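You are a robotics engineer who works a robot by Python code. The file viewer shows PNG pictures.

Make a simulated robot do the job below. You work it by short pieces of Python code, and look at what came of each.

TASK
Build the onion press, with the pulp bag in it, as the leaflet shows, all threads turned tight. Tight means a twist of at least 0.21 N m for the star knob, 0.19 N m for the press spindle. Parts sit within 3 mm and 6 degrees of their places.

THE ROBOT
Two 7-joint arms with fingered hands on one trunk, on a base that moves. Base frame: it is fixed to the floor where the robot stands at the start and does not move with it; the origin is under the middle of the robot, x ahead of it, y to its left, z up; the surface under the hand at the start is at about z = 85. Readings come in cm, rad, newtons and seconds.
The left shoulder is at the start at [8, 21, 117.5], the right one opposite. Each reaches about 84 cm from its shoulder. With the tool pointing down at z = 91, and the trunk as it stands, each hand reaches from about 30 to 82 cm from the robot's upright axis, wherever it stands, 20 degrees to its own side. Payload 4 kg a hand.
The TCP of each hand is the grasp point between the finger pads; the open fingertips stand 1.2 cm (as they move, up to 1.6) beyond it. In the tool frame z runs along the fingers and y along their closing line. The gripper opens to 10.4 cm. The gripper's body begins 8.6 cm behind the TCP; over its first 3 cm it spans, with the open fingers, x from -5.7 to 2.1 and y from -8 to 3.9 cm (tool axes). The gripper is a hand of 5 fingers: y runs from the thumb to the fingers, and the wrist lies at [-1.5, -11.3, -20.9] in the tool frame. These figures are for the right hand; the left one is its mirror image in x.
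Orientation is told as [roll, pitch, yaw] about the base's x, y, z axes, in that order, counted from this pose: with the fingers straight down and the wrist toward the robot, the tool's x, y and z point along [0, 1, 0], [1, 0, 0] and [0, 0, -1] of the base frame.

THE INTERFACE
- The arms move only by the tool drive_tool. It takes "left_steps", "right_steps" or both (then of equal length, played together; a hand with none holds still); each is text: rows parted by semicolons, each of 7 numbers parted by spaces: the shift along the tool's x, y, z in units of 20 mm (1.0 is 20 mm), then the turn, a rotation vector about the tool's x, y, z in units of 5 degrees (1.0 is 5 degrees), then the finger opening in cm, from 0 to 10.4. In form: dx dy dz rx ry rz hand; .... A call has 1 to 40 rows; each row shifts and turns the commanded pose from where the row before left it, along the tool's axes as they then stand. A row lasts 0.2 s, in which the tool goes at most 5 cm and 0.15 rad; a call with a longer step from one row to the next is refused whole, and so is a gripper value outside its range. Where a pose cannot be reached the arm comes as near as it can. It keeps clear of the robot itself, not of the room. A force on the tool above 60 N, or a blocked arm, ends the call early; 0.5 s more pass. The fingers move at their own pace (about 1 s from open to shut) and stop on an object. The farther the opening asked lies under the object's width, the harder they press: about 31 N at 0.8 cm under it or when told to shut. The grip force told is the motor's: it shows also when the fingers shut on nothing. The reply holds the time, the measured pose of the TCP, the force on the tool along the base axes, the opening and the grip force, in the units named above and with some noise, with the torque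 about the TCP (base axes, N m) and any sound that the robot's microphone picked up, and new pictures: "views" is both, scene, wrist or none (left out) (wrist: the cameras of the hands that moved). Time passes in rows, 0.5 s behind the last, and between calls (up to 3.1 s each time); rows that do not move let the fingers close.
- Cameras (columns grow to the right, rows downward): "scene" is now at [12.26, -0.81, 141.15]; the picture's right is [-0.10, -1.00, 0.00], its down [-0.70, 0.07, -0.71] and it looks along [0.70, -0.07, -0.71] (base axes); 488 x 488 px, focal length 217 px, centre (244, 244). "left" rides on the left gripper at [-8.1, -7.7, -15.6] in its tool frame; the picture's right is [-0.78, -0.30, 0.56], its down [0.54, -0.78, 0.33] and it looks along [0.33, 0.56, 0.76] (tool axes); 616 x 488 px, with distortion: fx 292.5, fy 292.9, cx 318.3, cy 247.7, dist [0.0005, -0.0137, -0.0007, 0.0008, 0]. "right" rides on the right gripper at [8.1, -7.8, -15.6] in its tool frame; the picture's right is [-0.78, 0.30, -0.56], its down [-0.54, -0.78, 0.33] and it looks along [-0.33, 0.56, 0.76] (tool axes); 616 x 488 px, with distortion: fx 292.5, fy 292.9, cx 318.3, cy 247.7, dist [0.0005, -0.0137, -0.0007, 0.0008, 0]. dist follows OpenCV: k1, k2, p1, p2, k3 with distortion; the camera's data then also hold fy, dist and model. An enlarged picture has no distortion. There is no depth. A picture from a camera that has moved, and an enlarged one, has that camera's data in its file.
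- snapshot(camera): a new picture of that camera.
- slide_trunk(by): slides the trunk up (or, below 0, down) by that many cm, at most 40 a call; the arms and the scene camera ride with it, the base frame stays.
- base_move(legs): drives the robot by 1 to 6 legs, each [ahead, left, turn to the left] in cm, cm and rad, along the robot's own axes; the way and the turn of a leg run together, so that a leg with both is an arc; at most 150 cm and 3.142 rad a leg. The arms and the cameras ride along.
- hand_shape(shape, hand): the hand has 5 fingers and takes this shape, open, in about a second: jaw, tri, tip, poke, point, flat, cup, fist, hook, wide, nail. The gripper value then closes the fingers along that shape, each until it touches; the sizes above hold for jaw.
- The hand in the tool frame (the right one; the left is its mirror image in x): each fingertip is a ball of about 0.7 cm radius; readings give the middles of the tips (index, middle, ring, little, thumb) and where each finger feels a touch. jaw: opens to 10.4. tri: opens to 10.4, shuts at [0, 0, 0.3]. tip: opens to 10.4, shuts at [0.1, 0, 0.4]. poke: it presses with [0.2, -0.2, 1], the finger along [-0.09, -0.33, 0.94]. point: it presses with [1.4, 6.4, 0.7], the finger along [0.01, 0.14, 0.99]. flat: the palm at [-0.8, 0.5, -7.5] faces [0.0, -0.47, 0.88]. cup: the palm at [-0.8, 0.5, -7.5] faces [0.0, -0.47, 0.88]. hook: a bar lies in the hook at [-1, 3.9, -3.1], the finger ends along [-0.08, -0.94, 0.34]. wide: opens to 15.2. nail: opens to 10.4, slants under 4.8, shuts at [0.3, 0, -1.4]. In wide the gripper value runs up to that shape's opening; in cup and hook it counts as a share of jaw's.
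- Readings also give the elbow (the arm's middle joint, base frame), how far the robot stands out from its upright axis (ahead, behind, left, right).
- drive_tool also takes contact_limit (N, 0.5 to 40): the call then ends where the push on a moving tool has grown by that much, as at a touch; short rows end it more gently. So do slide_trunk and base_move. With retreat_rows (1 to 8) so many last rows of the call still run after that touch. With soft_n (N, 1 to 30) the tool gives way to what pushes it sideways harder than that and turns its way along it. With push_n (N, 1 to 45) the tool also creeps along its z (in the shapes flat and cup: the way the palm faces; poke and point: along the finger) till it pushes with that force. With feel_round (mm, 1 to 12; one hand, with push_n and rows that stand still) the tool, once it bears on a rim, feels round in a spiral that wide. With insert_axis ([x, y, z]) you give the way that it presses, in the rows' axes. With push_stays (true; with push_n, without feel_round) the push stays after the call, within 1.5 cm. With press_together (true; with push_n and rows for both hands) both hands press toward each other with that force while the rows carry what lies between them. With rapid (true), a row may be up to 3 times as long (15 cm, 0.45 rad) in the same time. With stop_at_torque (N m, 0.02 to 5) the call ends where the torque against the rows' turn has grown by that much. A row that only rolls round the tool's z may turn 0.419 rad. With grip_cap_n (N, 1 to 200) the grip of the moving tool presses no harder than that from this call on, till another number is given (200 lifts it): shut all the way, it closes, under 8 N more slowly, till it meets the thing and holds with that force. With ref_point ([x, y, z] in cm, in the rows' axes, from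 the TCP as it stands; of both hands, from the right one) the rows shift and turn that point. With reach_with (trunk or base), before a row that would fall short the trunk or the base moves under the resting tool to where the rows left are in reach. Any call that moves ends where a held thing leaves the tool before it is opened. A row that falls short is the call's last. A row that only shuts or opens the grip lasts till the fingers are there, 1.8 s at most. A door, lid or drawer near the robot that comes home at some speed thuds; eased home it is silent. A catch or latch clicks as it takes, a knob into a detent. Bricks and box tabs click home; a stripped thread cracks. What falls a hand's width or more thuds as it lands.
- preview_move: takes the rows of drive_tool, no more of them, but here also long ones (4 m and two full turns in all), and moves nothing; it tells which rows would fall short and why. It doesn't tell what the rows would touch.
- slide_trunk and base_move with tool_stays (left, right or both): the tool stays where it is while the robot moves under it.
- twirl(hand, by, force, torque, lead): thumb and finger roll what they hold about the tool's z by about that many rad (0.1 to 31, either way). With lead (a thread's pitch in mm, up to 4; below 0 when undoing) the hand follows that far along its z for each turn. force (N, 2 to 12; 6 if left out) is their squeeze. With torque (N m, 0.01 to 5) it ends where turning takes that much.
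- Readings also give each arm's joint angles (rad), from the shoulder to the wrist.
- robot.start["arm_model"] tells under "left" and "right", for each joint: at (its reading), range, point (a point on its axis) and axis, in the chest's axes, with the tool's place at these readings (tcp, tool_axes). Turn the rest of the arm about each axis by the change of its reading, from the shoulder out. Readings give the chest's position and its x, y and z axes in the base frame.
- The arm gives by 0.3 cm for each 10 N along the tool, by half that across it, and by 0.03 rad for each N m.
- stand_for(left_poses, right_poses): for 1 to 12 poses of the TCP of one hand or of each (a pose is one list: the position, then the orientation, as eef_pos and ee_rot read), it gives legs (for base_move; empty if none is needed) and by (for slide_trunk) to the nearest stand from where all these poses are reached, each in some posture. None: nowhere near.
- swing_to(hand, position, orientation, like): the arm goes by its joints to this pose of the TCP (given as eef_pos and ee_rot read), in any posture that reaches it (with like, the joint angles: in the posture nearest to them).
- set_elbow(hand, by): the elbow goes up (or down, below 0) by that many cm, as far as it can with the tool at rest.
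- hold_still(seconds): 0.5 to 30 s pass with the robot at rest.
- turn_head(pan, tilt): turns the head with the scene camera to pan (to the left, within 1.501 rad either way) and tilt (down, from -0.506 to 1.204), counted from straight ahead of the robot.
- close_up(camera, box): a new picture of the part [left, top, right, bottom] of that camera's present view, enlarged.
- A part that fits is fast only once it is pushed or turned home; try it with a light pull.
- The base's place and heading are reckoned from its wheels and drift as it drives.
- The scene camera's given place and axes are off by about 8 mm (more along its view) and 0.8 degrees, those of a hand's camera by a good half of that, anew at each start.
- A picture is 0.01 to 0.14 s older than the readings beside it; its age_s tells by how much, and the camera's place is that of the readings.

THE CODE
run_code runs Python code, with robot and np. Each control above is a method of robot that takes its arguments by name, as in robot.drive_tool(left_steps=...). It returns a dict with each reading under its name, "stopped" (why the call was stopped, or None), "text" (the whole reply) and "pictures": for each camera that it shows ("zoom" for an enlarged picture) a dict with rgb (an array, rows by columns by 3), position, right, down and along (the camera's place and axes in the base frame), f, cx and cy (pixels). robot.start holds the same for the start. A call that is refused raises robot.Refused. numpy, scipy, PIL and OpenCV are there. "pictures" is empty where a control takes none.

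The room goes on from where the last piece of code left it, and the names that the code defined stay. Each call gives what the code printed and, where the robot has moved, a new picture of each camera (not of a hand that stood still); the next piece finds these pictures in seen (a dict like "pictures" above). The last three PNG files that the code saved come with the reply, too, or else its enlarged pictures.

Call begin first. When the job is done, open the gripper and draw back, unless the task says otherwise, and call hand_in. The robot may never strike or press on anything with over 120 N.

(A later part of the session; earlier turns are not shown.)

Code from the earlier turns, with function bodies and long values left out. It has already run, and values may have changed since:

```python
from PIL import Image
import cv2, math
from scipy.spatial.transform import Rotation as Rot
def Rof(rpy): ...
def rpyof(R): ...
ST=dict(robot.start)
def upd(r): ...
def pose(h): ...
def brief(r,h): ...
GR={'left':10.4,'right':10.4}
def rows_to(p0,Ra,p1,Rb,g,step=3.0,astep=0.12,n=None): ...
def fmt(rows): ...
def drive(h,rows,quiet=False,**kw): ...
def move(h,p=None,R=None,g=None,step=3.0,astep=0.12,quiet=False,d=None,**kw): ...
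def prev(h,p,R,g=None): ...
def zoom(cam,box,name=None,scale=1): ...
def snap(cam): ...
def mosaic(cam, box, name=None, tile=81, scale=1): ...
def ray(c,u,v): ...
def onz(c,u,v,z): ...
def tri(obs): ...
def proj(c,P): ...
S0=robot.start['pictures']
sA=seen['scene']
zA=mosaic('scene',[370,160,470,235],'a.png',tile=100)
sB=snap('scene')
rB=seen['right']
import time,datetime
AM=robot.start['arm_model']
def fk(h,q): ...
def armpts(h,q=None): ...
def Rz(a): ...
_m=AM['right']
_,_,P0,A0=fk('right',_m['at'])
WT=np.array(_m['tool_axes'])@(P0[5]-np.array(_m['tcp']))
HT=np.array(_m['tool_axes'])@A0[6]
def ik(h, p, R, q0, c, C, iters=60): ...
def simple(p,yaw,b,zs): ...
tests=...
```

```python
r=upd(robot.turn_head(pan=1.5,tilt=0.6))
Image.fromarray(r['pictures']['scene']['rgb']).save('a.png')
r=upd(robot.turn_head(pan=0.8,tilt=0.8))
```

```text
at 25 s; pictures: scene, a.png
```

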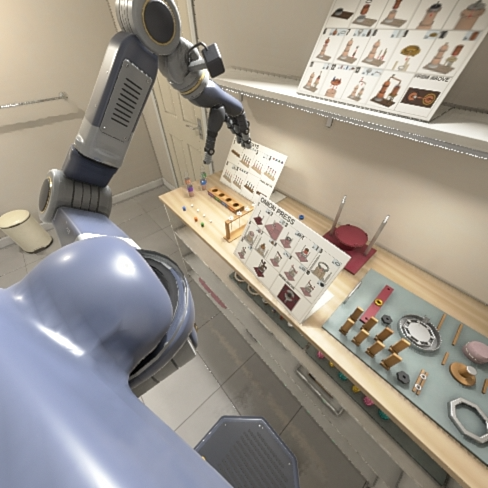

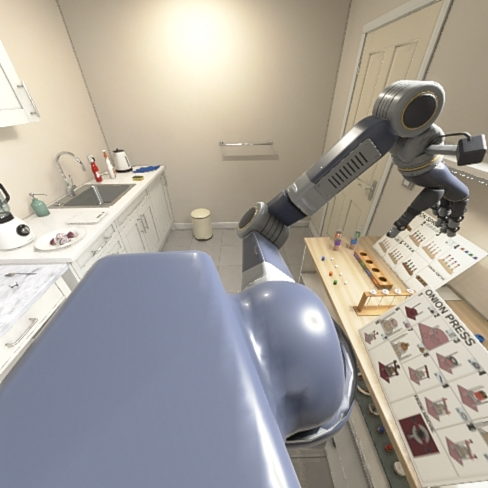

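```python
r=upd(robot.base_move(legs=[[0,0,1.047]]));brief(r,'right');print(r['robot x, y, heading'],r['right_elbow'])
r=move('right',[48,5,124],[0,0,0.5]);print(r['right_joint angles'],r['right_elbow'])
r=move('right',[42,-22,120],[0,0,0.0]);print(r['right_joint angles'],r['right_elbow'])
print(r['text'])
```

```text
t=27.6 right pos [45.27, 39.32, 134.26] rot [-0.004, 0.002, 1.029] F [-0.7, -0.9, -0.3] T [0.01, 0.0, 0.01] w 9.79 g 0.0 stop: None
[0.19, -0.54, 1.03] [44.91, 13.7, 129.69]
t=31.1 right pos [48.01, 4.86, 123.99] rot [-0.001, 0.0, 0.498] F [0.7, 0.6, 0.1] T [-0.01, -0.01, -0.03] w 2.91 g 0.1 stop: None
[1.855, 1.197, -0.934, 2.398, 1.216, -1.848, 0.747] [39.34, -25.39, 126.03]
t=32.0 right pos [47.38, 2.22, 123.66] rot [-0.002, 0.0, 0.45] F [0.0, 0.5, 0.1] T [0.0, 0.0, -0.01] w 2.91 g 0.0 stop: None
[1.868, 1.03, -0.806, 2.438, 1.161, -2.005, 0.634] [38.0, -23.54, 121.88]
time_s: 32.0
left_eef_pos: [-16.93, 59.08, 139.94]
left_ee_rot: [-0.003, 0.002, 1.028]
left_contact_force: [1.5, 0.3, 0.5]
left_torque: [-0.02, -0.03, -0.01]
left_width: 10.34
left_grip_force: 0.0
left_shape: jaw
left_fingertips: [[-0.58, 5.72, 0.24], [1.11, 5.93, 0.39], [2.79, 5.97, 0.01], [4.31, 5.78, -1.83], [0.0, -5.9, 0.24]]
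left_joint angles: [1.433, 1.635, -0.73, 1.518, 1.531, -1.773, 0.091]
left_elbow: [-38.01, 35.38, 138.66]
right_eef_pos: [47.38, 2.22, 123.66]
right_ee_rot: [-0.002, 0.0, 0.45]
right_contact_force: [0.0, 0.5, 0.1]
right_torque: [0.0, 0.0, -0.01]
right_width: 2.91
right_grip_force: 0.0
right_shape: jaw
right_fingertips: [[0.59, 2.15, 0.45], [-1.02, 2.17, 0.44], [-2.66, 2.35, 0.13], [-4.34, 2.44, -1.23], [-0.01, -2.23, 0.23]]
right_joint angles: [1.868, 1.03, -0.806, 2.438, 1.161, -2.005, 0.634]
right_elbow: [38.0, -23.54, 121.88]
right hand out of reach, approached as far as the arm can: row 2 (row 2: joint 1, 6 at its end (1 is at the shoulder); short by 2.8 cm and 0.052 rad)
right joints allow a turn about the tool's z of: [0.873, -2.967]
trunk travel left (down, up): [-75.6, 8.4]
robot x, y, heading: [0.19, -0.54, 1.028]
stands out: [49.5, 27.0, 56.2, 51.1]
chest position: [0.16, 0.27, 138.07]
chest axes: [[0.5159, 0.8566, -0.0013], [-0.8566, 0.5159, -0.0004], [0.0003, 0.0013, 1.0]]
head pan, tilt: [0.799, 0.799]
at 32 s; pictures: scene, right, left
```

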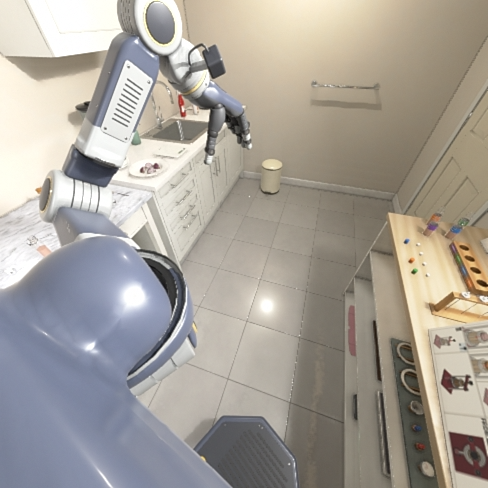

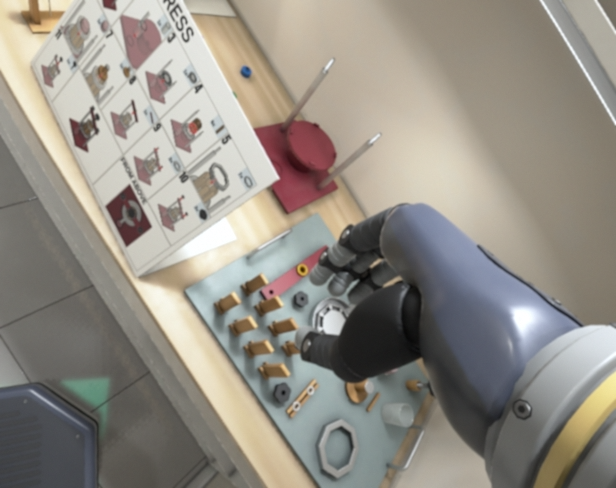

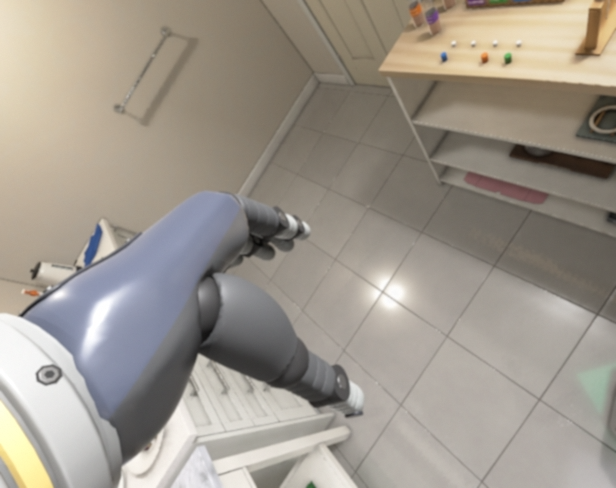

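```python
def boxdist(P,lo,hi):
    return np.linalg.norm(np.maximum(0,np.maximum(np.array(lo)-P,P-np.array(hi))),axis=-1)
def envdist(P):
    d=np.minimum(boxdist(P,[77,-46,139],[105,150,143]),boxdist(P,[43,-48,0],[105,150,86]))
    d=np.minimum(d,P[...,1]+48); d=np.minimum(d,102.5-P[...,0])
    d=np.minimum(d,boxdist(P,[80,-46,140],[105,150,180]))
    # leaflet: leaning plane
    a=np.array([47.2,85.]);b=np.array([62.5,111.]);xz=P[...,[0,2]]
    t=np.clip(((xz-a)@(b-a))/((b-a)@(b-a)),0,1);dd=np.linalg.norm(xz-(a+t[...,None]*(b-a)),axis=-1)
    dy=np.maximum(0,np.maximum(15.3-P[...,1],P[...,1]-60))
    return np.minimum(d,np.hypot(dd,dy))
SW=np.linspace(-np.pi,np.pi,73)
def margin(p,R,b,zs,full=False):
    W=np.array(p)+R@WT;H=R@HT;S=np.array([b[0],b[1],zs])+Rz(b[2])@np.array([7.65,-21.05,0])
    v=W-S;d=np.linalg.norm(v)
    if d>59.5 or d<18: return -1 if not full else (-1,None)
    u=v/d;e1=np.array([0,0,1.])-u[2]*u;e1/=np.linalg.norm(e1);e2=np.cross(u,e1)
    rr=math.sqrt(30.06**2-d*d/4)
    E=S+v/2+rr*(np.cos(SW)[:,None]*e1+np.sin(SW)[:,None]*e2)
    U=(E-S)/30.06;F=(W-E)/30.06
    az=np.angle(np.exp(1j*(np.arctan2(U[:,1],U[:,0])-b[2])));q2=np.arccos(-U[:,2])
    m=np.minimum.reduce([1.8675+az,0.3-az+0*az,2.164-q2,2.007-np.arccos(np.clip(F@H,-1,1)),np.full(len(SW),(59.5-d)/10),np.full(len(SW),(d-18)/15)])
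    ts=np.linspace(0,1,8)[:,None,None]
    c=np.minimum(envdist(E+ts*(W-E)).min(0)-5.5,envdist(E)-6.5)
    m=np.minimum(m,c/15)
    if full: return m.max(),E[m.argmax()],W,S
    return m.max()
tests={'st1':([55,5,93],[0,.785,1.57,-.785]),'st4':([54.5,-9.6,93],[0,.785,1.57,-.785]),'st8':([60.5,-9.6,93],[0,.785,1.57,-.785]),'press':([94,24.4,102],[-.785,0,.785,1.57]),'knobL':([94,33,109],[0,.4,.785]),'glass':([72,-37.5,90],[-.785,0]),'spin':([82,-39,94],[-.785,0]),'pan':([72,-13,87],[-1.57,-.785,0]),'ring':([85,24,90],[0,.785,1.57])}
for b in [(15,15,1.03),(16,20,.785),(16,25,.785),(16,25,.6),(16,30,.5),(16,20,.6)]:
  for zs in (125,135,145):
    print(b,zs,' '.join(k+':'+','.join(f'{margin(p,Rof([0,0,y]),b,zs)*100:.0f}' for y in ys) for k,(p,ys) in tests.items()))
```

```text
(15, 15, 1.03) 125 st1:-100,24,38,-100 st4:42,38,41,9 st8:45,39,38,30 press:49,47,54,9 knobL:24,24,24 glass:42,5 spin:27,-100 pan:43,47,59 ring:33,40,53
(15, 15, 1.03) 135 st1:35,40,44,33 st4:45,40,47,56 st8:50,44,43,51 press:51,48,60,-100 knobL:24,24,24 glass:32,-100 spin:2,-100 pan:47,59,66 ring:35,52,44
(15, 15, 1.03) 145 st1:57,46,50,66 st4:52,44,49,67 st8:60,51,50,63 press:28,57,46,-100 knobL:24,24,24 glass:0,-100 spin:-100,-100 pan:52,72,75 ring:35,52,-100
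(16, 20, 0.785) 125 st1:-100,25,38,-100 st4:42,38,40,10 st8:46,39,38,33 press:50,68,66,2 knobL:24,24,24 glass:67,23 spin:25,-100 pan:42,47,59 ring:32,52,64
(16, 20, 0.785) 135 st1:36,43,43,35 st4:54,56,51,56 st8:52,49,49,54 press:52,68,66,-100 knobL:24,24,24 glass:50,-100 spin:-100,-100 pan:53,61,69 ring:35,56,38
(16, 20, 0.785) 145 st1:56,54,53,58 st4:59,59,57,71 st8:61,57,56,64 press:22,64,40,-100 knobL:24,24,24 glass:-100,-100 spin:-100,-100 pan:58,73,86 ring:35,54,-100
(16, 25, 0.785) 125 st1:-100,37,38,-100 st4:44,39,39,34 st8:47,40,37,46 press:49,57,55,2 knobL:24,24,24 glass:45,-100 spin:-100,-100 pan:41,47,58 ring:31,46,58
(16, 25, 0.785) 135 st1:49,46,44,36 st4:55,50,55,57 st8:53,57,54,53 press:54,59,59,-100 knobL:24,24,24 glass:11,-100 spin:-100,-100 pan:53,53,71 ring:35,54,37
(16, 25, 0.785) 145 st1:57,55,55,61 st4:59,49,52,67 st8:64,57,51,60 press:38,63,42,-100 knobL:24,24,24 glass:-100,-100 spin:-100,-100 pan:58,63,59 ring:35,53,-100
(16, 25, 0.6) 125 st1:-100,37,38,-100 st4:43,39,37,23 st8:50,40,38,47 press:52,64,65,-100 knobL:24,24,24 glass:63,4 spin:0,-100 pan:42,46,56 ring:30,48,53
(16, 25, 0.6) 135 st1:44,49,49,41 st4:59,58,57,64 st8:59,59,56,60 press:39,67,52,-100 knobL:24,24,24 glass:29,-100 spin:-100,-100 pan:59,68,74 ring:33,54,19
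(16, 25, 0.6) 145 st1:71,69,64,67 st4:73,69,71,74 st8:70,71,64,67 press:9,51,21,-100 knobL:24,24,24 glass:-100,-100 spin:-100,-100 pan:59,74,68 ring:33,39,-100
(16, 30, 0.5) 125 st1:9,37,39,-100 st4:44,39,39,43 st8:51,42,39,47 press:49,63,52,-100 knobL:24,24,24 glass:30,-100 spin:-100,-100 pan:44,45,56 ring:29,44,39
(16, 30, 0.5) 135 st1:56,56,55,47 st4:62,58,57,67 st8:65,60,57,61 press:36,64,39,-100 knobL:24,24,24 glass:-100,-100 spin:-100,-100 pan:63,63,80 ring:32,53,6
(16, 30, 0.5) 145 st1:76,73,67,71 st4:79,70,65,75 st8:77,77,36,69 press:7,44,9,-100 knobL:24,24,24 glass:-100,-100 spin:-100,-100 pan:40,72,44 ring:32,29,-100
(16, 20, 0.6) 125 st1:-100,19,37,-100 st4:33,38,40,3 st8:50,39,37,31 press:32,67,60,-100 knobL:24,24,24 glass:79,23 spin:36,-100 pan:43,47,58 ring:31,52,50
(16, 20, 0.6) 135 st1:36,49,54,44 st4:56,57,53,51 st8:59,52,52,54 press:19,68,47,-100 knobL:24,24,24 glass:65,13 spin:10,-100 pan:62,82,82 ring:33,55,16
(16, 20, 0.6) 145 st1:73,71,64,59 st4:71,71,72,70 st8:69,70,72,69 press:-100,39,16,-100 knobL:24,24,20 glass:13,-100 spin:-100,-100 pan:69,84,92 ring:32,34,-100
at 32 s; pictures: none, as the robot has not moved
```

```python
def drive(h,rows,quiet=False,**kw):
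    r=upd(robot.drive_tool(**{h+'_steps':fmt(rows)},**kw))
    GR[h]=rows[-1][6]
    known=('time_s','left_','right_','trunk travel','robot x','stands out','chest ','head pan','left joints allow','right joints allow')
    extra=[l for l in r['text'].split('\n') if l and not l.startswith(known)]
    r['extra']=extra
    r['short']=any('out of reach' in l for l in extra)
    if not quiet: brief(r,h)
    if extra: print('  >>',' | '.join(extra))
    return r
def move(h,p=None,R=None,g=None,step=3.0,astep=0.12,quiet=False,d=None,**kw):
    p0,Ra=pose(h)
    if p is None: p=p0
    if d is not None: p=p0+np.array(d,float)
    if R is None: R=Ra
    elif np.shape(R)==(3,): R=Rof(R)
    if g is None: g=GR[h]
    rows=rows_to(p0,Ra,p,R,g,step,astep)
    while rows:
        r=drive(h,rows[:40],quiet,**kw); rows=rows[40:]
        if r['stopped'] or r['short']: break
    return r
r=upd(robot.base_move(legs=[[0,0,-0.178]]));x,y,hd=r['robot x, y, heading'];print(x,y,hd)
v=Rz(-hd)@np.array([15-x,17-y,0])
r=upd(robot.base_move(legs=[[v[0],v[1],0]]));print(r['text'])
r=upd(robot.turn_head(pan=-0.85,tilt=0.75))
```

```text
-0.08 -0.15 0.86
time_s: 35.6
left_eef_pos: [8.47, 77.24, 139.99]
left_ee_rot: [-0.003, 0.002, 0.852]
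left_contact_force: [0.6, -0.6, 0.7]
left_torque: [-0.02, -0.03, 0.02]
left_width: 10.34
left_grip_force: 0.1
left_shape: jaw
left_fingertips: [[-0.58, 5.72, 0.24], [1.11, 5.93, 0.39], [2.79, 5.97, 0.01], [4.31, 5.78, -1.83], [0.0, -5.9, 0.24]]
left_joint angles: [1.436, 1.635, -0.726, 1.52, 1.532, -1.775, 0.091]
left_elbow: [-16.25, 58.41, 138.38]
right_eef_pos: [61.9, 10.23, 123.57]
right_ee_rot: [0.002, -0.004, 0.272]
right_contact_force: [-0.1, -0.6, -0.3]
right_torque: [0.02, -0.01, 0.01]
right_width: 2.91
right_grip_force: 0.1
right_shape: jaw
right_fingertips: [[0.59, 2.15, 0.45], [-1.02, 2.17, 0.44], [-2.66, 2.35, 0.13], [-4.34, 2.44, -1.23], [-0.01, -2.23, 0.23]]
right_joint angles: [1.871, 1.03, -0.803, 2.438, 1.162, -2.005, 0.632]
right_elbow: [48.19, -13.02, 121.23]
trunk travel left (down, up): [-75.6, 8.4]
robot x, y, heading: [15.41, 16.69, 0.845]
stands out: [49.0, 27.0, 56.2, 51.0]
chest position: [14.82, 16.7, 138.13]
chest axes: [[0.6586, 0.7525, 0.0016], [-0.7525, 0.6586, -0.0005], [-0.0015, -0.0009, 1.0]]
head pan, tilt: [0.799, 0.801]
at 38 s; pictures: scene, right, left
```

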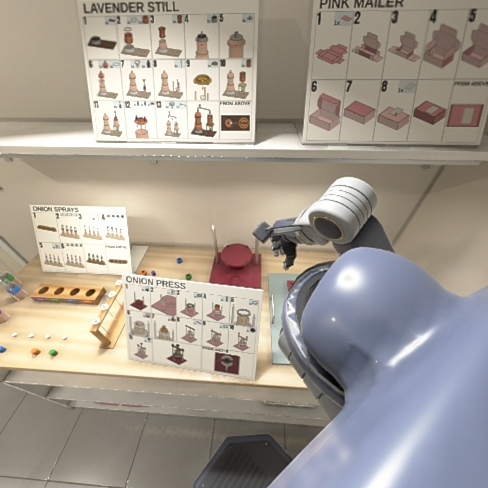

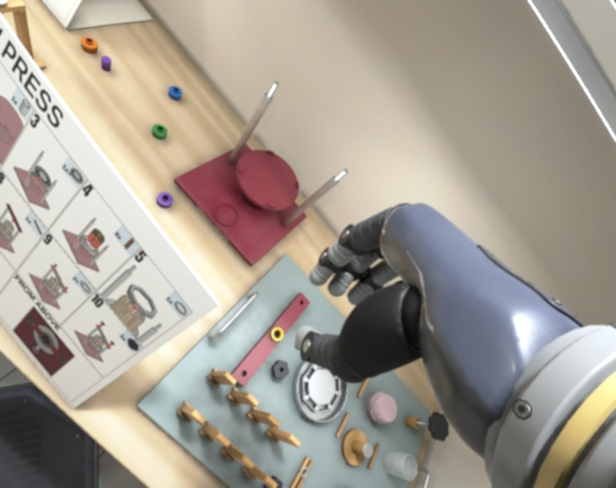

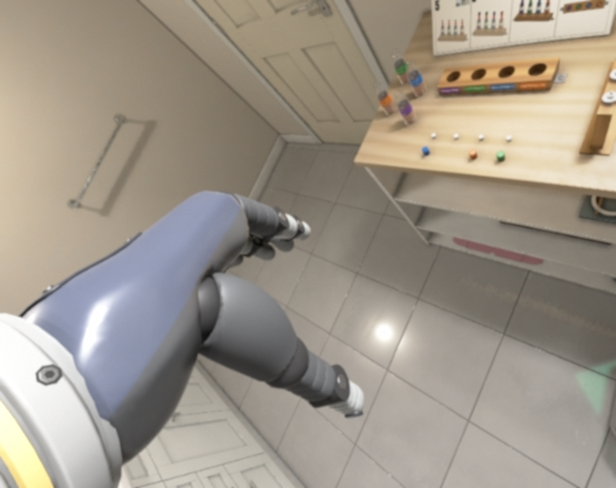

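```python
import pickle
HS=[((0,0,0),1.2),((0,4,-4),2.5),((0,-4,-4),2.5),((-2,-1,-8),4.5),((-1.5,-4,-11.5),4.5),((-1.5,-7.1,-15.3),4.8),((-1.5,-11.35,-20.9),6.3),((8.6,-8.6,-16.8),3.5)]
def handclear(p,R,h='right'):
    s=np.array([1,1,1]) if h=='right' else np.array([-1,1,1])
    P=np.array([np.array(p)+R@(np.array(c)*s) for c,_ in HS]);d=envdist(P)-np.array([r_ for _,r_ in HS])
    return d
def pathclear(p1,R1,h='right'):
    p0,Ra=pose(h);rv=Rot.from_matrix(Ra.T@R1).as_rotvec();m=np.full(len(HS),99.)
    for t in np.linspace(0,1,25):
        m=np.minimum(m,handclear(p0+t*(np.array(p1)-p0),Ra@Rot.from_rotvec(rv*t).as_matrix(),h))
    return m
def go(p,R,h='right',minc=1.0,**kw):
    if np.shape(R)==(3,): R=Rof(R)
    m=pathclear(p,R,h)
    if m[1:].min()<minc: raise RuntimeError(f'clearance {m}')
    r=move(h,p,R,**kw)
    if r['stopped'] or r['short']: raise RuntimeError('stopped/short '+str(r['stopped']))
    return r
def still(h='right',n=3):
    ps=[];Rs=[]
    for i in range(n):
        r=upd(robot.hold_still(seconds=0.5));ps.append(r[h+'_eef_pos']);Rs.append(r[h+'_ee_rot'])
    ST[h+'_eef_pos']=list(np.mean(ps,0));ST[h+'_ee_rot']=list(np.mean(Rs,0))
    return np.array(ps),np.array(Rs)
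CAL=[]
def calview():
    still();p,R=pose('right');c=snap('right');c['tp']=p;c['tR']=R;c['q']=ST['right_joint angles'];CAL.append(c);return c
print(still(n=5))
t0=time.time()
calview()
for p,rpy in [([62,14,122],[0,0,0.8]),([58,20,123],[0,0,1.3]),([64,2,118],[0,0,0.0]),([66,-2,116],[0,0,0.9]),([62,-8,116],[0,0,1.5]),([66,-8,112],[0,-0.3,0.5]),([66,-12,112],[0.3,0,0.0]),([68,-14,112],[0,0,-0.7])]:
    r=go(p,rpy);print(r['right_joint angles'],r['right_elbow']);calview()
print(time.time()-t0)
def sheet(ims,name,nc=3,scale=1):
    H=max(i.shape[0] for i in ims);W=max(i.shape[1] for i in ims);nc=min(nc,len(ims));nr=(len(ims)+nc-1)//nc
    o=np.zeros((H*nr,W*nc,3),np.uint8)
    for k,i in enumerate(ims): o[k//nc*H:k//nc*H+i.shape[0],k%nc*W:k%nc*W+i.shape[1]]=i
    im=Image.fromarray(o)
    if scale!=1: im=im.resize((int(im.width*scale),int(im.height*scale)),Image.LANCZOS)
    im.save(name)
sheet([c['rgb'] for c in CAL],'a.png',scale=0.75)
```

```text
(array([[ 62.09,  10.5 , 123.7 ],
       [ 62.09,  10.5 , 123.7 ],
       [ 62.09,  10.5 , 123.7 ],
       [ 62.09,  10.5 , 123.7 ],
       [ 62.09,  10.5 , 123.7 ]]), array([[-0.003, -0.002,  0.272],
       [-0.003, -0.002,  0.272],
       [-0.003, -0.002,  0.272],
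       [-0.003, -0.002,  0.272],
       [-0.003, -0.002,  0.272]]))
t=43.2 right pos [61.9, 13.98, 121.96] rot [0.006, 0.002, 0.797] F [0.4, -0.3, 0.1] T [-0.02, 0.02, -0.01] w 2.91 g 0.1 stop: None
[1.85, 0.894, -0.833, 2.33, 1.3, -1.878, 0.115] [46.98, -10.73, 118.34]
t=46.3 right pos [58.1, 19.89, 122.89] rot [-0.006, -0.001, 1.302] F [-0.1, 0.1, 0.3] T [-0.04, 0.03, -0.03] w 2.91 g 0.0 stop: None
[1.642, 0.955, -0.819, 2.299, 1.524, -1.854, -0.065] [51.67, -8.8, 119.79]
t=49.5 right pos [60.97, 11.8, 120.59] rot [-0.004, 0.002, 0.7] F [0.2, -0.4, 0.2] T [0.01, -0.02, -0.02] w 2.91 g 0.0 stop: None
  >> right hand out of reach, approached as far as the arm can: row 6 (row 6: joint 1, 6 at its end (1 is at the shoulder); short by 1.7 cm and 0.105 rad)
Traceback (most recent call last):
  File "code13", line 33, in <module>
    r=go(p,rpy);print(r['right_joint angles'],r['right_elbow']);calview()
  File "code13", line 18, in go
    if r['stopped'] or r['short']: raise RuntimeError('stopped/short '+str(r['stopped']))
                                   ^^^^^^^^^^^^^^^^^^^^^^^^^^^^^^^^^^^^^^^^^^^^^^^^^^^^^^
RuntimeError: stopped/short None
at 49 s; pictures: scene, right
```

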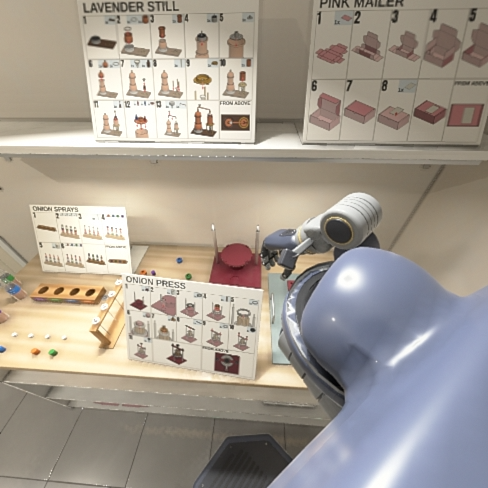

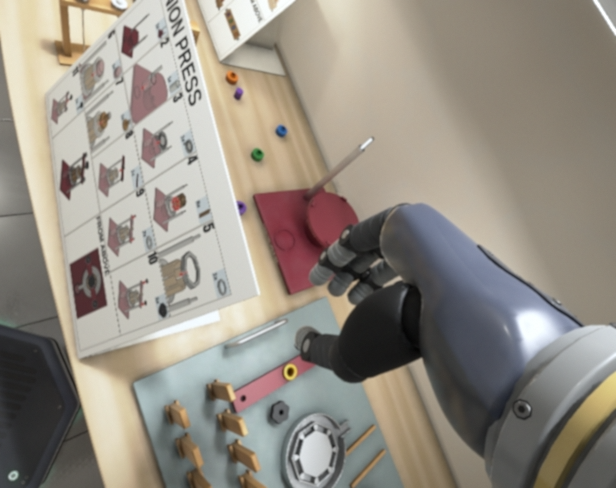

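```python
def still(h='right',n=1):
    return upd(robot.hold_still(seconds=0.5))
r=upd(robot.set_elbow(hand='right',by=22));print(r['text'].split('right_joint angles')[1])
for p,rpy in [([64,2,118],[0,0,0.0]),([66,-2,116],[0,0,0.9]),([62,-8,116],[0,0,1.5]),([66,-8,112],[0,-0.3,0.5]),([66,-12,112],[0.3,0,0.0]),([68,-14,112],[0,0,-0.7])]:
    r=go(p,rpy);print(r['right_joint angles'],r['right_elbow']);calview()
def sheet(ims,name,nc=3,scale=1):
    H=max(i.shape[0] for i in ims);W=max(i.shape[1] for i in ims);nc=min(nc,len(ims));nr=(len(ims)+nc-1)//nc
    o=np.zeros((H*nr,W*nc,3),np.uint8)
    for k,i in enumerate(ims): o[k//nc*H:k//nc*H+i.shape[0],k%nc*W:k%nc*W+i.shape[1]]=i
    im=Image.fromarray(o)
    if scale!=1: im=im.resize((int(im.width*scale),int(im.height*scale)),Image.LANCZOS)
    im.save(name)
sheet([c['rgb'] for c in CAL],'a.png',scale=0.75)
```

```text
: [1.861, 0.74, -0.731, 2.393, 1.199, -2.009, 0.058]
right_elbow: [45.07, -8.09, 114.82]
right hand out of reach, approached as far as the arm can: row 1
trunk travel left (down, up): [-75.6, 8.4]
robot x, y, heading: [15.43, 16.72, 0.845]
stands out: [49.4, 27.0, 56.2, 45.8]
chest position: [15.22, 16.96, 138.07]
chest axes: [[0.6586, 0.7525, -0.0012], [-0.7525, 0.6586, -0.0004], [0.0005, 0.0012, 1.0]]
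head pan, tilt: [-0.848, 0.75]
t=50.5 right pos [61.1, 11.69, 120.55] rot [-0.006, 0.004, 0.694] F [-0.4, 0.5, 0.1] T [0.02, 0.02, -0.01] w 2.91 g 0.0 stop: None
  >> right hand out of reach, approached as far as the arm can: row 1 (row 1: joint 1, 6 at its end (1 is at the shoulder); short by 1.6 cm and 0.105 rad)
Traceback (most recent call last):
  File "code14", line 6, in <module>
    r=go(p,rpy);print(r['right_joint angles'],r['right_elbow']);calview()
  File "code13", line 18, in go
    if r['stopped'] or r['short']: raise RuntimeError('stopped/short '+str(r['stopped']))
                                   ^^^^^^^^^^^^^^^^^^^^^^^^^^^^^^^^^^^^^^^^^^^^^^^^^^^^^^
RuntimeError: stopped/short None
at 50 s; pictures: scene
```

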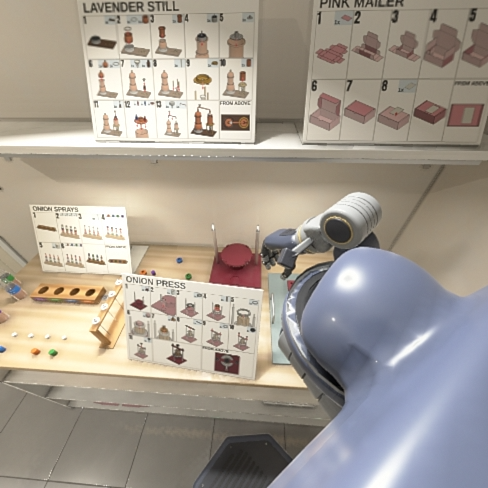

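```python
def arm(r=None):
    r=r or ST;print('  q',r['right_joint angles'],'elbow',r['right_elbow'],'chest z',r['chest position'][2])
r=go([68,12,119],[0,0,0.9]);arm()
r=go([78,4,108],[0,0,0.7]);arm();calview()
r=upd(robot.set_elbow(hand='right',by=20));arm()
calview()
```

```text
t=51.5 right pos [67.77, 12.03, 119.02] rot [0.007, 0.001, 0.897] F [-0.1, -0.5, -0.8] T [-0.01, -0.01, 0.01] w 2.91 g 0.1 stop: None
  q [1.765, 0.775, -0.773, 2.086, 1.171, -1.862, -0.253] elbow [47.18, -7.81, 115.81] chest z 138.07
t=53.2 right pos [78.32, 4.03, 108.05] rot [0.003, -0.005, 0.696] F [0.1, 0.2, 0.2] T [0.03, 0.0, 0.02] w 2.91 g 0.0 stop: None
  q [1.602, 0.555, -0.501, 1.641, 0.777, -1.644, -0.698] elbow [45.48, -1.75, 111.7] chest z 138.13
  q [0.382, 1.121, 1.489, 1.642, -0.475, -1.808, -1.71] elbow [59.17, 22.96, 124.96] chest z 138.15
at 57 s; pictures: scene, right
```

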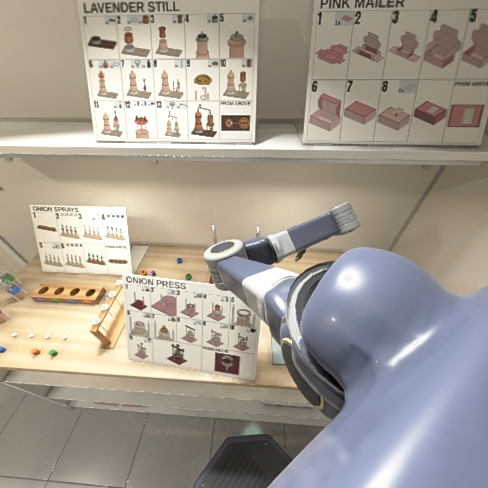

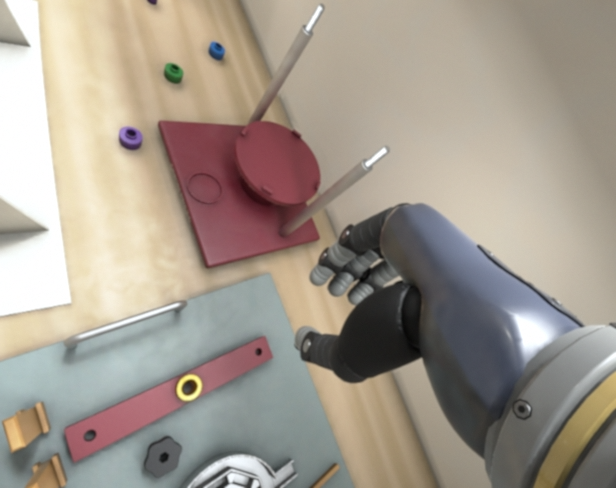

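```python
def chest(): return np.array(ST['chest position']),np.array(ST['chest axes']).T
def wfk(q,h='right',dz=0):
    c,C=chest();c=c+[0,0,dz];p,R,pts,ax=fk(h,q);return c+C@p,C@R,c+pts@C.T,ax@C.T
def armclear(q,h='right',dz=0):
    p,R,pts,ax=wfk(q,h,dz);S,E,W=pts[1],pts[3],pts[5];ts=np.linspace(0,1,10)[:,None]
    up=envdist(S+ts*(E-S)).min()-5.5;el=envdist(E)-7;fo=envdist(E+ts*(W-E)).min()-5
    return np.array([up,el,fo,handclear(p,R,h)[1:].min()])
def qmargin(q,h='right'):
    rg=np.array(AM[h]['range']);return np.minimum(np.array(q)-rg[:,0],rg[:,1]-np.array(q))
def swivel(q,h='right'):
    _,_,pts,_=wfk(q,h);S,E,W=pts[1],pts[3],pts[5];u=(W-S)/np.linalg.norm(W-S)
    e1=np.array([0,0,1.])-u[2]*u;e1/=np.linalg.norm(e1);e2=np.cross(u,e1)
    return math.atan2((E-S)@e2,(E-S)@e1)   # 0 up, + to the right
def nullstep(q,ds,h='right'):
    # change swivel by ds keeping the tool
    c,C=chest();p,R,_,_=wfk(q,h);q=np.array(q,float);n=max(1,int(abs(ds)/0.04))
    for i in range(n):
        pp,RR,pts,ax=fk(h,q);J=np.vstack([np.cross(ax,pp-pts).T,20*ax.T]);v=np.linalg.svd(J)[2][-1]
        g=np.angle(np.exp(1j*(swivel(q+1e-4*v,h)-swivel(q,h))))/1e-4
        q=q+v*(ds/n)/g
        for k in range(2):
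            pp,RR,pts,ax=fk(h,q);J=np.vstack([np.cross(ax,pp-pts).T,20*ax.T])
            e=np.r_[C.T@(p-c)-pp,20*Rot.from_matrix(C.T@R@RR.T).as_rotvec()];q=q+np.linalg.pinv(J)@e
    return q
def simpath(q,p1,R1,h='right',n=20):
    c,C=chest();p0,Ra,_,_=wfk(q,h);rv=Rot.from_matrix(Ra.T@R1).as_rotvec();qs=[];err=0
    for t in np.linspace(0,1,n+1)[1:]:
        q,e=ik(h,p0+t*(np.array(p1)-p0),Ra@Rot.from_rotvec(rv*t).as_matrix(),q,c,C,15);qs.append(q);err=max(err,e)
    return qs,err
for qa,p,rpy,qb in [([1.765,0.775,-0.773,2.086,1.171,-1.862,-0.253],[78,4,108],[0,0,.7],[1.602,0.555,-0.501,1.641,0.777,-1.644,-0.698]),([1.85,0.894,-0.833,2.33,1.3,-1.878,0.115],[58,20,123],[0,0,1.3],[1.642,0.955,-0.819,2.299,1.524,-1.854,-0.065])]:
    qs,e=simpath(qa,p,Rof(rpy));print(qs[-1],qb,swivel(qa),swivel(qs[-1]),swivel(qb))
q=np.array(ST['right_joint angles']);print('now',swivel(q),armclear(q))
for d in (1,-1):
    qq=q.copy()
    for i in range(14):
        qq=nullstep(qq,d*0.3);print(round(swivel(qq),2),qq,wfk(qq)[2][3],'qm',qmargin(qq).min().round(2),armclear(qq))
    print()
```

```text
[ 1.825  0.652 -0.844  1.647  0.922 -1.524 -0.588] [1.602, 0.555, -0.501, 1.641, 0.777, -1.644, -0.698] 2.630736029459182 2.655831215319276 2.8789447677495397
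[ 1.638  0.97  -0.833  2.29   1.525 -1.837 -0.052] [1.642, 0.955, -0.819, 2.299, 1.524, -1.854, -0.065] 2.507441794700031 2.455238043073649 2.4742230136118644
now -1.963011454254788 [8.836 7.336 7.006 5.723]
-1.66 [ 0.384  1.339  1.69   1.642 -0.712 -1.687 -1.894] [ 61.292  23.852 131.533] qm 0.32 [11.893 10.393  7.005  5.722]
-1.36 [ 0.432  1.553  1.889  1.642 -0.923 -1.526 -2.044] [ 62.698  22.85  138.297] qm 0.48 [8.819 7.319 6.505 5.722]
-1.06 [ 0.522  1.753  2.102  1.642 -1.112 -1.34  -2.16 ] [ 63.253  19.996 144.625] qm 0.41 [8.342 6.842 5.216 5.721]
-0.76 [ 0.659  1.927  2.343  1.642 -1.289 -1.136 -2.244] [ 62.914  15.559 149.956] qm 0.22 [10.209  8.709  4.623  5.72 ]
-0.46 [ 0.848  2.06   2.625  1.642 -1.468 -0.922 -2.292] [ 61.718   9.941 153.828] qm -0.06 [12.782 11.282  4.677  5.72 ]
-0.17 [ 1.084  2.137  2.949  1.642 -1.672 -0.704 -2.292] [ 59.772   3.635 155.913] qm -0.38 [14.728 13.228  4.865  5.719]
0.13 [ 1.342  2.141  3.291  1.642 -1.951 -0.494 -2.201] [ 57.258  -2.783 156.035] qm -0.72 [17.242 15.742  5.368  5.719]
0.42 [ 1.577  2.077  3.61   1.642 -2.438 -0.32  -1.888] [ 54.457  -8.648 154.258] qm -1.04 [19.698 18.198  6.071  5.718]
0.71 [ 1.771  1.954  3.894  1.642 -3.346 -0.263 -1.152] [ 51.524 -13.659 150.715] qm -1.33 [21.118 19.618  6.574  5.717]
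1.03 [ 1.923  1.776  4.153  1.642 -4.124 -0.397 -0.559] [ 48.544 -17.536 145.306] qm -1.59 [23.05  21.55   6.997  5.717]
1.34 [ 2.021  1.573  4.375  1.642 -4.497 -0.606 -0.376] [ 46.059 -19.477 138.877] qm -1.81 [23.023 21.523  6.995  5.716]
1.64 [ 2.073  1.359  4.576  1.642 -4.729 -0.825 -0.343] [ 44.277 -19.407 132.09 ] qm -2.01 [23.093 21.593  6.994  5.715]
1.94 [ 2.081  1.14   4.779  1.642 -4.917 -1.043 -0.373] [ 43.308 -17.411 125.482] qm -2.21 [25.089 23.589  6.994  5.715]
2.24 [ 2.036  0.925  5.007  1.642 -5.093 -1.252 -0.442] [ 43.222 -13.693 119.624] qm -2.44 [28.124 26.624  6.994  5.714]

-2.26 [ 0.431  0.906  1.254  1.642 -0.211 -1.883 -1.496] [ 56.51   20.107 119.178] qm 0.12 [4.637 3.137 5.137 5.722]
-2.56 [ 0.566  0.711  0.957  1.642  0.065 -1.899 -1.268] [ 53.586  15.746 114.704] qm 0.11 [4.061 2.561 4.007 5.722]
-2.85 [ 0.831  0.564  0.541  1.642  0.334 -1.856 -1.046] [ 50.648  10.227 111.896] qm 0.15 [6.314 4.814 6.814 5.721]
3.13 [ 1.244  0.507 -0.019  1.642  0.584 -1.76  -0.846] [ 47.914   3.965 110.963] qm 0.25 [11.413  9.913  7.002  5.72 ]
2.83 [ 1.659  0.574 -0.584  1.642  0.812 -1.617 -0.675] [ 45.597  -2.611 112.057] qm 0.21 [17.929 16.429  7.     5.72 ]
2.52 [ 1.917  0.734 -0.999  1.642  1.016 -1.44  -0.539] [ 43.969  -8.795 115.151] qm -0.05 [23.651 22.151  6.999  5.719]
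2.22 [ 2.04   0.936 -1.29   1.642  1.2   -1.241 -0.437] [ 43.2   -13.931 119.909] qm -0.17 [28.409 26.909  6.998  5.719]
1.92 [ 2.082  1.153 -1.517  1.642  1.378 -1.03  -0.37 ] [ 43.34  -17.586 125.871] qm -0.21 [24.914 23.414  6.997  5.718]
1.62 [ 2.071  1.372 -1.719  1.642  1.566 -0.812 -0.343] [ 44.361 -19.467 132.496] qm -0.2 [23.033 21.533  6.996  5.717]
1.32 [ 2.018  1.582 -1.918  1.642  1.799 -0.596 -0.38 ] [ 46.154 -19.434 139.171] qm -0.15 [23.066 21.566  6.996  5.717]
1.03 [ 1.924  1.774 -2.128  1.642  2.154 -0.399 -0.556] [ 48.515 -17.565 145.245] qm -0.06 [23.073 21.573  6.996  5.716]
0.74 [ 1.789  1.938 -2.362  1.642  2.836 -0.269 -1.069] [ 51.219 -14.116 150.25 ] qm 0.03 [21.281 19.781  6.631  5.715]
0.44 [ 1.591  2.07  -2.653  1.642  3.798 -0.311 -1.852] [ 54.265  -9.011 154.077] qm -0.94 [19.79  18.29   6.098  5.715]
0.13 [ 1.341  2.142 -2.994  1.642  4.334 -0.495 -2.201] [ 57.271  -2.751 156.04 ] qm -1.47 [17.229 15.729  5.361  5.714]
at 57 s; pictures: none, as the robot has not moved
```

```python
def scan(p,R,dz=0,q0=None,minq=0.12,minc=1.5,verbose=True):
    c,C=chest();old=list(ST['chest position']);ST['chest position']=list(c+[0,0,dz]);c=c+[0,0,dz]
    try:
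        q,e=ik('right',p,R,q0 if q0 is not None else ST['right_joint angles'],c,C,100)
        if e>0.1:
            for k in range(6):
                q,e=ik('right',p,R,np.random.uniform(-1,1,7)+[.8,1,0,1.5,0,-1,0],c,C,100)
                if e<0.1:break
        if e>0.1: return []
        res=[]
        for i in range(32):
            q=nullstep(q,2*np.pi/32)
            qq=q.copy()
            if qq[5]>0: qq[4]+=np.pi;qq[6]+=np.pi;qq[5]*=-1
            qq=np.angle(np.exp(1j*qq))
            res.append((swivel(q),qmargin(qq).min(),armclear(qq).min(),qq))
        res.sort(key=lambda t:t[0]);return res
    finally: ST['chest position']=old
def showscan(res,minq=0.12,minc=1.5):
    return ''.join(('#' if (m>0.3 and c>3) else '+' if (m>minq and c>minc) else ('c' if m>minq else '.')) for s,m,c,_ in res)
print(' '*22+'-3   -2   -1    0    1    2    3')
for k,(p,ys) in {'st1':([55,5,93],[-.785,0,.785,1.57]),'st8':([60.5,-9.6,93],[0,1.57]),'press':([94,24.4,102],[-1.3,-.785,0,.785,1.4]),'knobL':([94,33,109],[0]),'glass':([72,-37.5,90],[-1.3,-.785]),'pan':([72,-13,87],[-2.3,-1.57,0,.785]),'ring':([85,24,90],[0,1.57])}.items():
    for y in ys:
        print(f'{k:6s} {y:5.2f}         ',showscan(scan(p,Rof([0,0,y]),-3)),'  ',showscan(scan(p,Rof([0,0,y]),6)))
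```

```text
-3   -2   -1    0    1    2    3
st1    -0.79          +++++.....................++++++    ++++...................+++++++++
st1     0.00          +.........................++####    +......................+++######
st1     0.79          .......+........................    ....+++.........................
st1     1.57          .........................+##++..    ................................
st8     0.00          .###+cc##++.....................    .######++.......................
st8     1.57              ................................
press  -1.30              
press  -0.79          c++#######+.........+#######+ccc    ##########+.........+###########
press   0.00          ccc++++++++++.......++++++++++cc    ++++++++++++.......c++++++++++++
press   0.79          ccc+#######+........+#########+c    ###########+........c+##########
press   1.40          +++++++++++++.........++++++++++    
knobL   0.00          +++++++++++c.......ccc+++++++ccc    ++++++++++cc........cccc++++++++
glass  -1.30          +##########+...................+    +++########+...................+
glass  -0.79          .++########+....................    .+++++++++++....................
pan    -2.30          +++cccc+++++........++++++++++++    +++++++++++.........++++++++++++
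pan    -1.57          +++ccccc+++..........+.........+    ++++++++++..........+++......+++
pan     0.00          ++++ccc++++....................+    +++++++++++.....................
pan     0.79          ++++++++++++....................    +++++++++++....................+
ring    0.00          ccccccccc+++........++##++cccccc    cccccccc++++.........+###+cccccc
ring    1.57          ccccc+#####+.........+########cc
at 57 s; pictures: none, as the robot has not moved
```

```python
def margin2(p,R,b,zs,fam):
    W=np.array(p)+R@WT;H=R@HT;S=np.array([b[0],b[1],zs])+Rz(b[2])@np.array([7.65,-21.05,0])
    v=W-S;d=np.linalg.norm(v)
    if d>59.8 or d<18: return -1
    u=v/d;e1=np.array([0,0,1.])-u[2]*u;e1/=np.linalg.norm(e1);e2=np.cross(u,e1)
    sw=np.linspace(-np.pi,0,37) if fam<0 else np.linspace(0,np.pi,37)
    rr=math.sqrt(30.06**2-d*d/4)
    E=S+v/2+rr*(np.cos(sw)[:,None]*e1+np.sin(sw)[:,None]*e2)
    U=(E-S)/30.06;F=(W-E)/30.06
    az=np.angle(np.exp(1j*(np.arctan2(U[:,1],U[:,0])-b[2])));q2=np.arccos(-U[:,2])
    bb=F-(F*U).sum(1)[:,None]*U;bb/=np.linalg.norm(bb,axis=1)[:,None];r_=np.array([0,0,1.])-U[:,2:3]*U;r_/=np.linalg.norm(r_,axis=1)[:,None]
    q3=np.arccos(np.clip((bb*r_).sum(1),-1,1))
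    m=np.minimum.reduce([1.8675+az,0.5-az,2.164-q2,2.565-q3,2.007-np.arccos(np.clip(F@H,-1,1)),np.full(len(sw),(59.8-d)/5),np.full(len(sw),(d-18)/15)])
    ts=np.linspace(0,1,8)[:,None,None]
    c=np.minimum(envdist(E+ts*(W-E)).min(0)-5.5,envdist(E)-6.5)
    return np.minimum(m,c/8).max()
tests={'st1':([55,5,93],[0,1.57,-1.57]),'st5':([61,5,93],[0]),'st4':([54.5,-9.6,93],[0,1.57]),'st8':([60.5,-9.6,93],[0,1.57]),'press':([94,24.4,102],[-.785,0,.785,1.57]),'knobL':([94,33,109],[0]),'glass':([72,-37.5,90],[-.785]),'spin':([82,-39,94],[-.785])}
for fam in(-1,1):
  for b in [(18,17,.85),(18,25,.85),(18,30,.85),(18,35,.85),(18,25,.6),(18,30,.6),(18,25,1.1),(18,32,1.1),(18,28,.4)]:
    print(fam,b,' '.join(k+':'+','.join(f'{max(margin2(p,Rof([0,0,y]),b,zs,fam) for zs in (122,130,138,146))*100:.0f}' for y in ys) for k,(p,ys) in tests.items()))
```

```text
-1 (18, 17, 0.85) st1:-26,35,2 st5:11 st4:29,42 st8:39,43 press:72,67,86,19 knobL:45 glass:68 spin:61
-1 (18, 25, 0.85) st1:17,39,16 st5:28 st4:49,45 st8:67,46 press:80,69,82,19 knobL:45 glass:37 spin:-100
-1 (18, 30, 0.85) st1:26,39,26 st5:34 st4:48,36 st8:57,35 press:77,73,77,19 knobL:45 glass:10 spin:-100
-1 (18, 35, 0.85) st1:36,43,34 st5:45 st4:38,24 st8:49,24 press:79,81,76,19 knobL:45 glass:-100 spin:-100
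-1 (18, 25, 0.6) st1:8,37,4 st5:26 st4:36,44 st8:50,44 press:50,72,77,10 knobL:45 glass:82 spin:41
-1 (18, 30, 0.6) st1:22,37,15 st5:34 st4:57,46 st8:71,45 press:77,69,79,7 knobL:45 glass:61 spin:-100
-1 (18, 25, 1.1) st1:26,40,23 st5:33 st4:36,18 st8:47,20 press:87,87,73,19 knobL:45 glass:-16 spin:-100
-1 (18, 32, 1.1) st1:42,36,32 st5:55 st4:9,-2 st8:21,-1 press:94,103,69,19 knobL:45 glass:-100 spin:-100
-1 (18, 28, 0.4) st1:15,35,-2 st5:24 st4:40,44 st8:52,47 press:49,68,61,-100 knobL:45 glass:96 spin:8
1 (18, 17, 0.85) st1:-41,-15,21 st5:-17 st4:-46,-4 st8:-8,3 press:68,87,97,19 knobL:45 glass:-1 spin:14
1 (18, 25, 0.85) st1:-44,-23,4 st5:-24 st4:-40,-13 st8:-20,-0 press:70,65,79,19 knobL:45 glass:-8 spin:-100
1 (18, 30, 0.85) st1:-46,-3,-7 st5:-2 st4:-42,-17 st8:-25,-6 press:67,59,76,19 knobL:45 glass:-12 spin:-100
1 (18, 35, 0.85) st1:-35,-7,-15 st5:-12 st4:-44,-21 st8:-29,-10 press:69,55,76,19 knobL:45 glass:-100 spin:-100
1 (18, 25, 0.6) st1:-24,-2,23 st5:-5 st4:-4,1 st8:6,12 press:67,103,93,10 knobL:45 glass:26 spin:39
1 (18, 30, 0.6) st1:-26,3,18 st5:-10 st4:-6,5 st8:13,16 press:76,91,82,7 knobL:45 glass:21 spin:-100
1 (18, 25, 1.1) st1:-43,-29,-22 st5:-34 st4:-72,-45 st8:-54,-34 press:63,46,62,19 knobL:45 glass:-40 spin:-100
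1 (18, 32, 1.1) st1:-56,-37,-35 st5:-45 st4:-73,-50 st8:-59,-39 press:55,46,48,19 knobL:45 glass:-100 spin:-100
1 (18, 28, 0.4) st1:-7,12,29 st5:10 st4:1,10 st8:37,25 press:61,100,93,-100 knobL:45 glass:51 spin:8
at 57 s; pictures: none, as the robot has not moved
```

```python
def setsw(target,h='right',stepmax=0.45):
    q=np.array(ST[h+'_joint angles']);s=swivel(q,h);d=target-s;n=max(1,int(math.ceil(abs(d)/stepmax)))
    p,R=pose(h);qs=[]
    for i in range(n*3):
        q=nullstep(q,d/n/3,h)
        if armclear(q,h).min()<1 or qmargin(q,h).min()<0.0: raise RuntimeError(f'setsw blocked {swivel(q,h)} {armclear(q,h)} {q}')
        if i%3==2: qs.append(q)
    for q in qs:
        r=upd(robot.swing_to(hand=h,position=[float(x) for x in p],orientation=[float(x) for x in rpyof(R)],like=[float(x) for x in q]))
        if r['stopped']: print(r['text']);break
    print('swivel',round(swivel(ST[h+'_joint angles'],h),2));return r
r=setsw(-1.35);brief(r,'right');arm()
s=snap('scene')
z=zoom('scene',[120,340,320,488],'a.png',2)
print({a:b for a,b in z.items() if a!='rgb'})
```

```text
swivel -1.43
t=59.4 right pos [78.34, 3.86, 108.15] rot [0.0, -0.003, 0.695] F [-0.4, 0.3, 0.5] T [0.04, 0.02, -0.01] w 2.91 g 0.1 stop: None
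  q [0.421, 1.518, 1.827, 1.648, -0.892, -1.578, -2.005] elbow [62.48, 23.22, 136.43] chest z 137.54
{'position': array([ 26.28,  19.3 , 161.42]), 'right': array([ 0.004, -1.   ,  0.002]), 'down': array([-0.683, -0.004, -0.731]), 'along': array([ 0.731,  0.002, -0.683]), 'f': 529.0, 'cx': 302.6, 'cy': -107.4, 'age_s': 0.016}
at 59 s; pictures: scene, a.png
```

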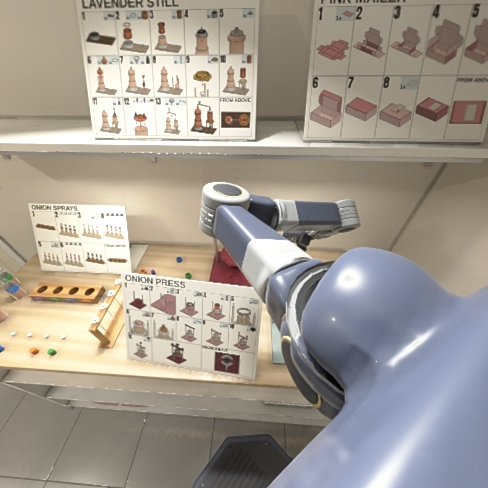

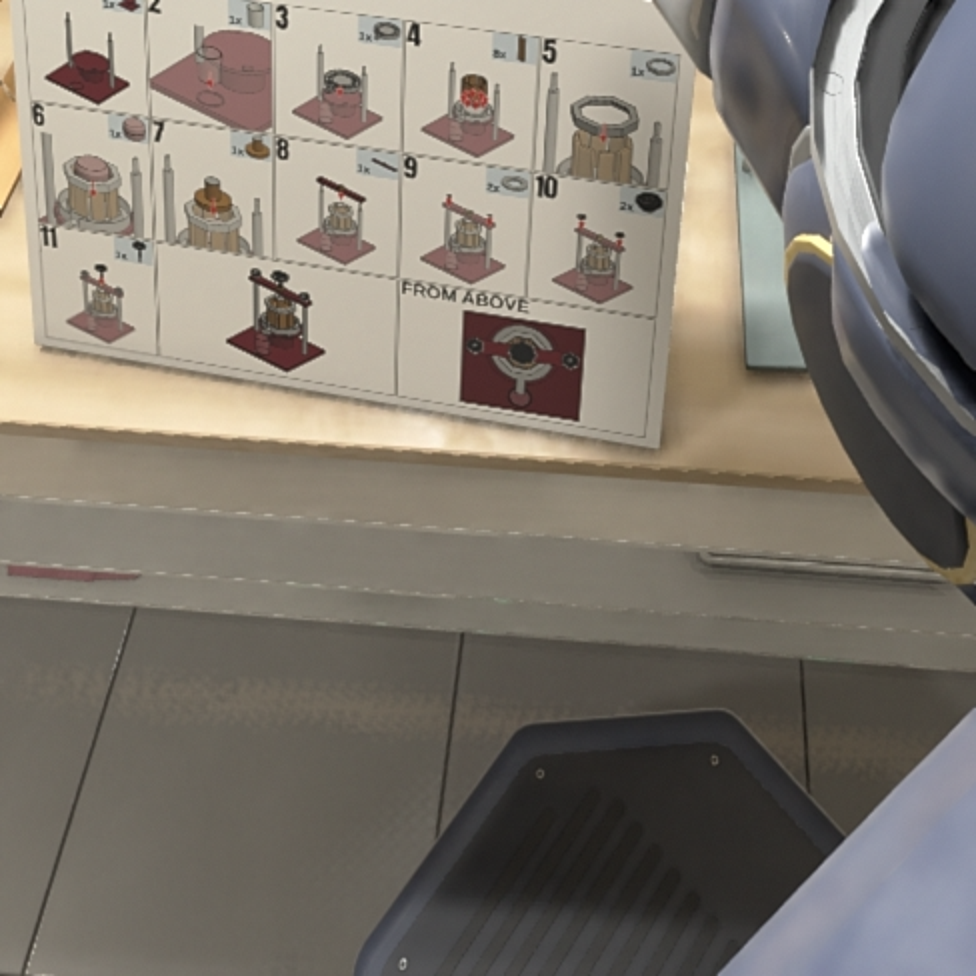

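```python
for zz in (0,10,20,30): print(zz,onz(z,362,326,zz),onz(z,150,310,zz),onz(z,362,356,zz),onz(z,262,364,zz))
print(onz(z,362,236,85),onz(z,100,217,85))
r=go([75,-10,108],[0,0,0.5]);arm();print(swivel(ST['right_joint angles']))
x,y,hd=ST['robot x, y, heading']
r=upd(robot.base_move(legs=[[0,0,0.72-hd]]));x,y,hd=r['robot x, y, heading'];print(x,y,hd,r['stopped'])
v=Rz(-hd)@np.array([17-x,30-y,0])
r=upd(robot.base_move(legs=[[v[0],v[1],0]]));print(r['robot x, y, heading'],r['stopped']);brief(r,'right');arm()
r=upd(robot.turn_head(pan=-0.8,tilt=0.75))
```

```text
0 [47.88   4.952  0.   ] [50.699 56.073  0.   ] [42.477  5.374  0.   ] [41.002 28.36   0.   ]
10 [46.542  5.841 10.   ] [49.186 53.795 10.   ] [41.473  6.237 10.   ] [40.09  27.799 10.   ]
20 [45.204  6.729 20.   ] [47.673 51.517 20.   ] [40.47  7.1  20.  ] [39.178 27.238 20.   ]
30 [43.866  7.618 30.   ] [46.16  49.239 30.   ] [39.467  7.962 30.   ] [38.266 26.676 30.   ]
[45.279 11.821 85.   ] [47.235 45.113 85.   ]
t=61.0 right pos [75.0, -9.94, 108.09] rot [0.0, 0.001, 0.507] F [-0.7, -0.2, -0.6] T [-0.03, 0.03, -0.01] w 2.91 g 0.1 stop: None
  q [0.799, 1.45, 1.785, 1.534, -0.878, -1.653, -2.054] elbow [65.82, 12.51, 135.17] chest z 138.33
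-1.4992132027047005
15.08 16.88 0.73 None
[16.98, 30.05, 0.727] None
t=64.1 right pos [73.09, -4.11, 108.03] rot [-0.002, 0.002, 0.383] F [1.1, 0.3, 1.4] T [-0.02, 0.02, -0.02] w 2.91 g 0.0 stop: None
  q [0.801, 1.45, 1.784, 1.532, -0.878, -1.653, -2.054] elbow [66.63, 18.91, 135.57] chest z 138.34
at 65 s; pictures: scene, right, left
```

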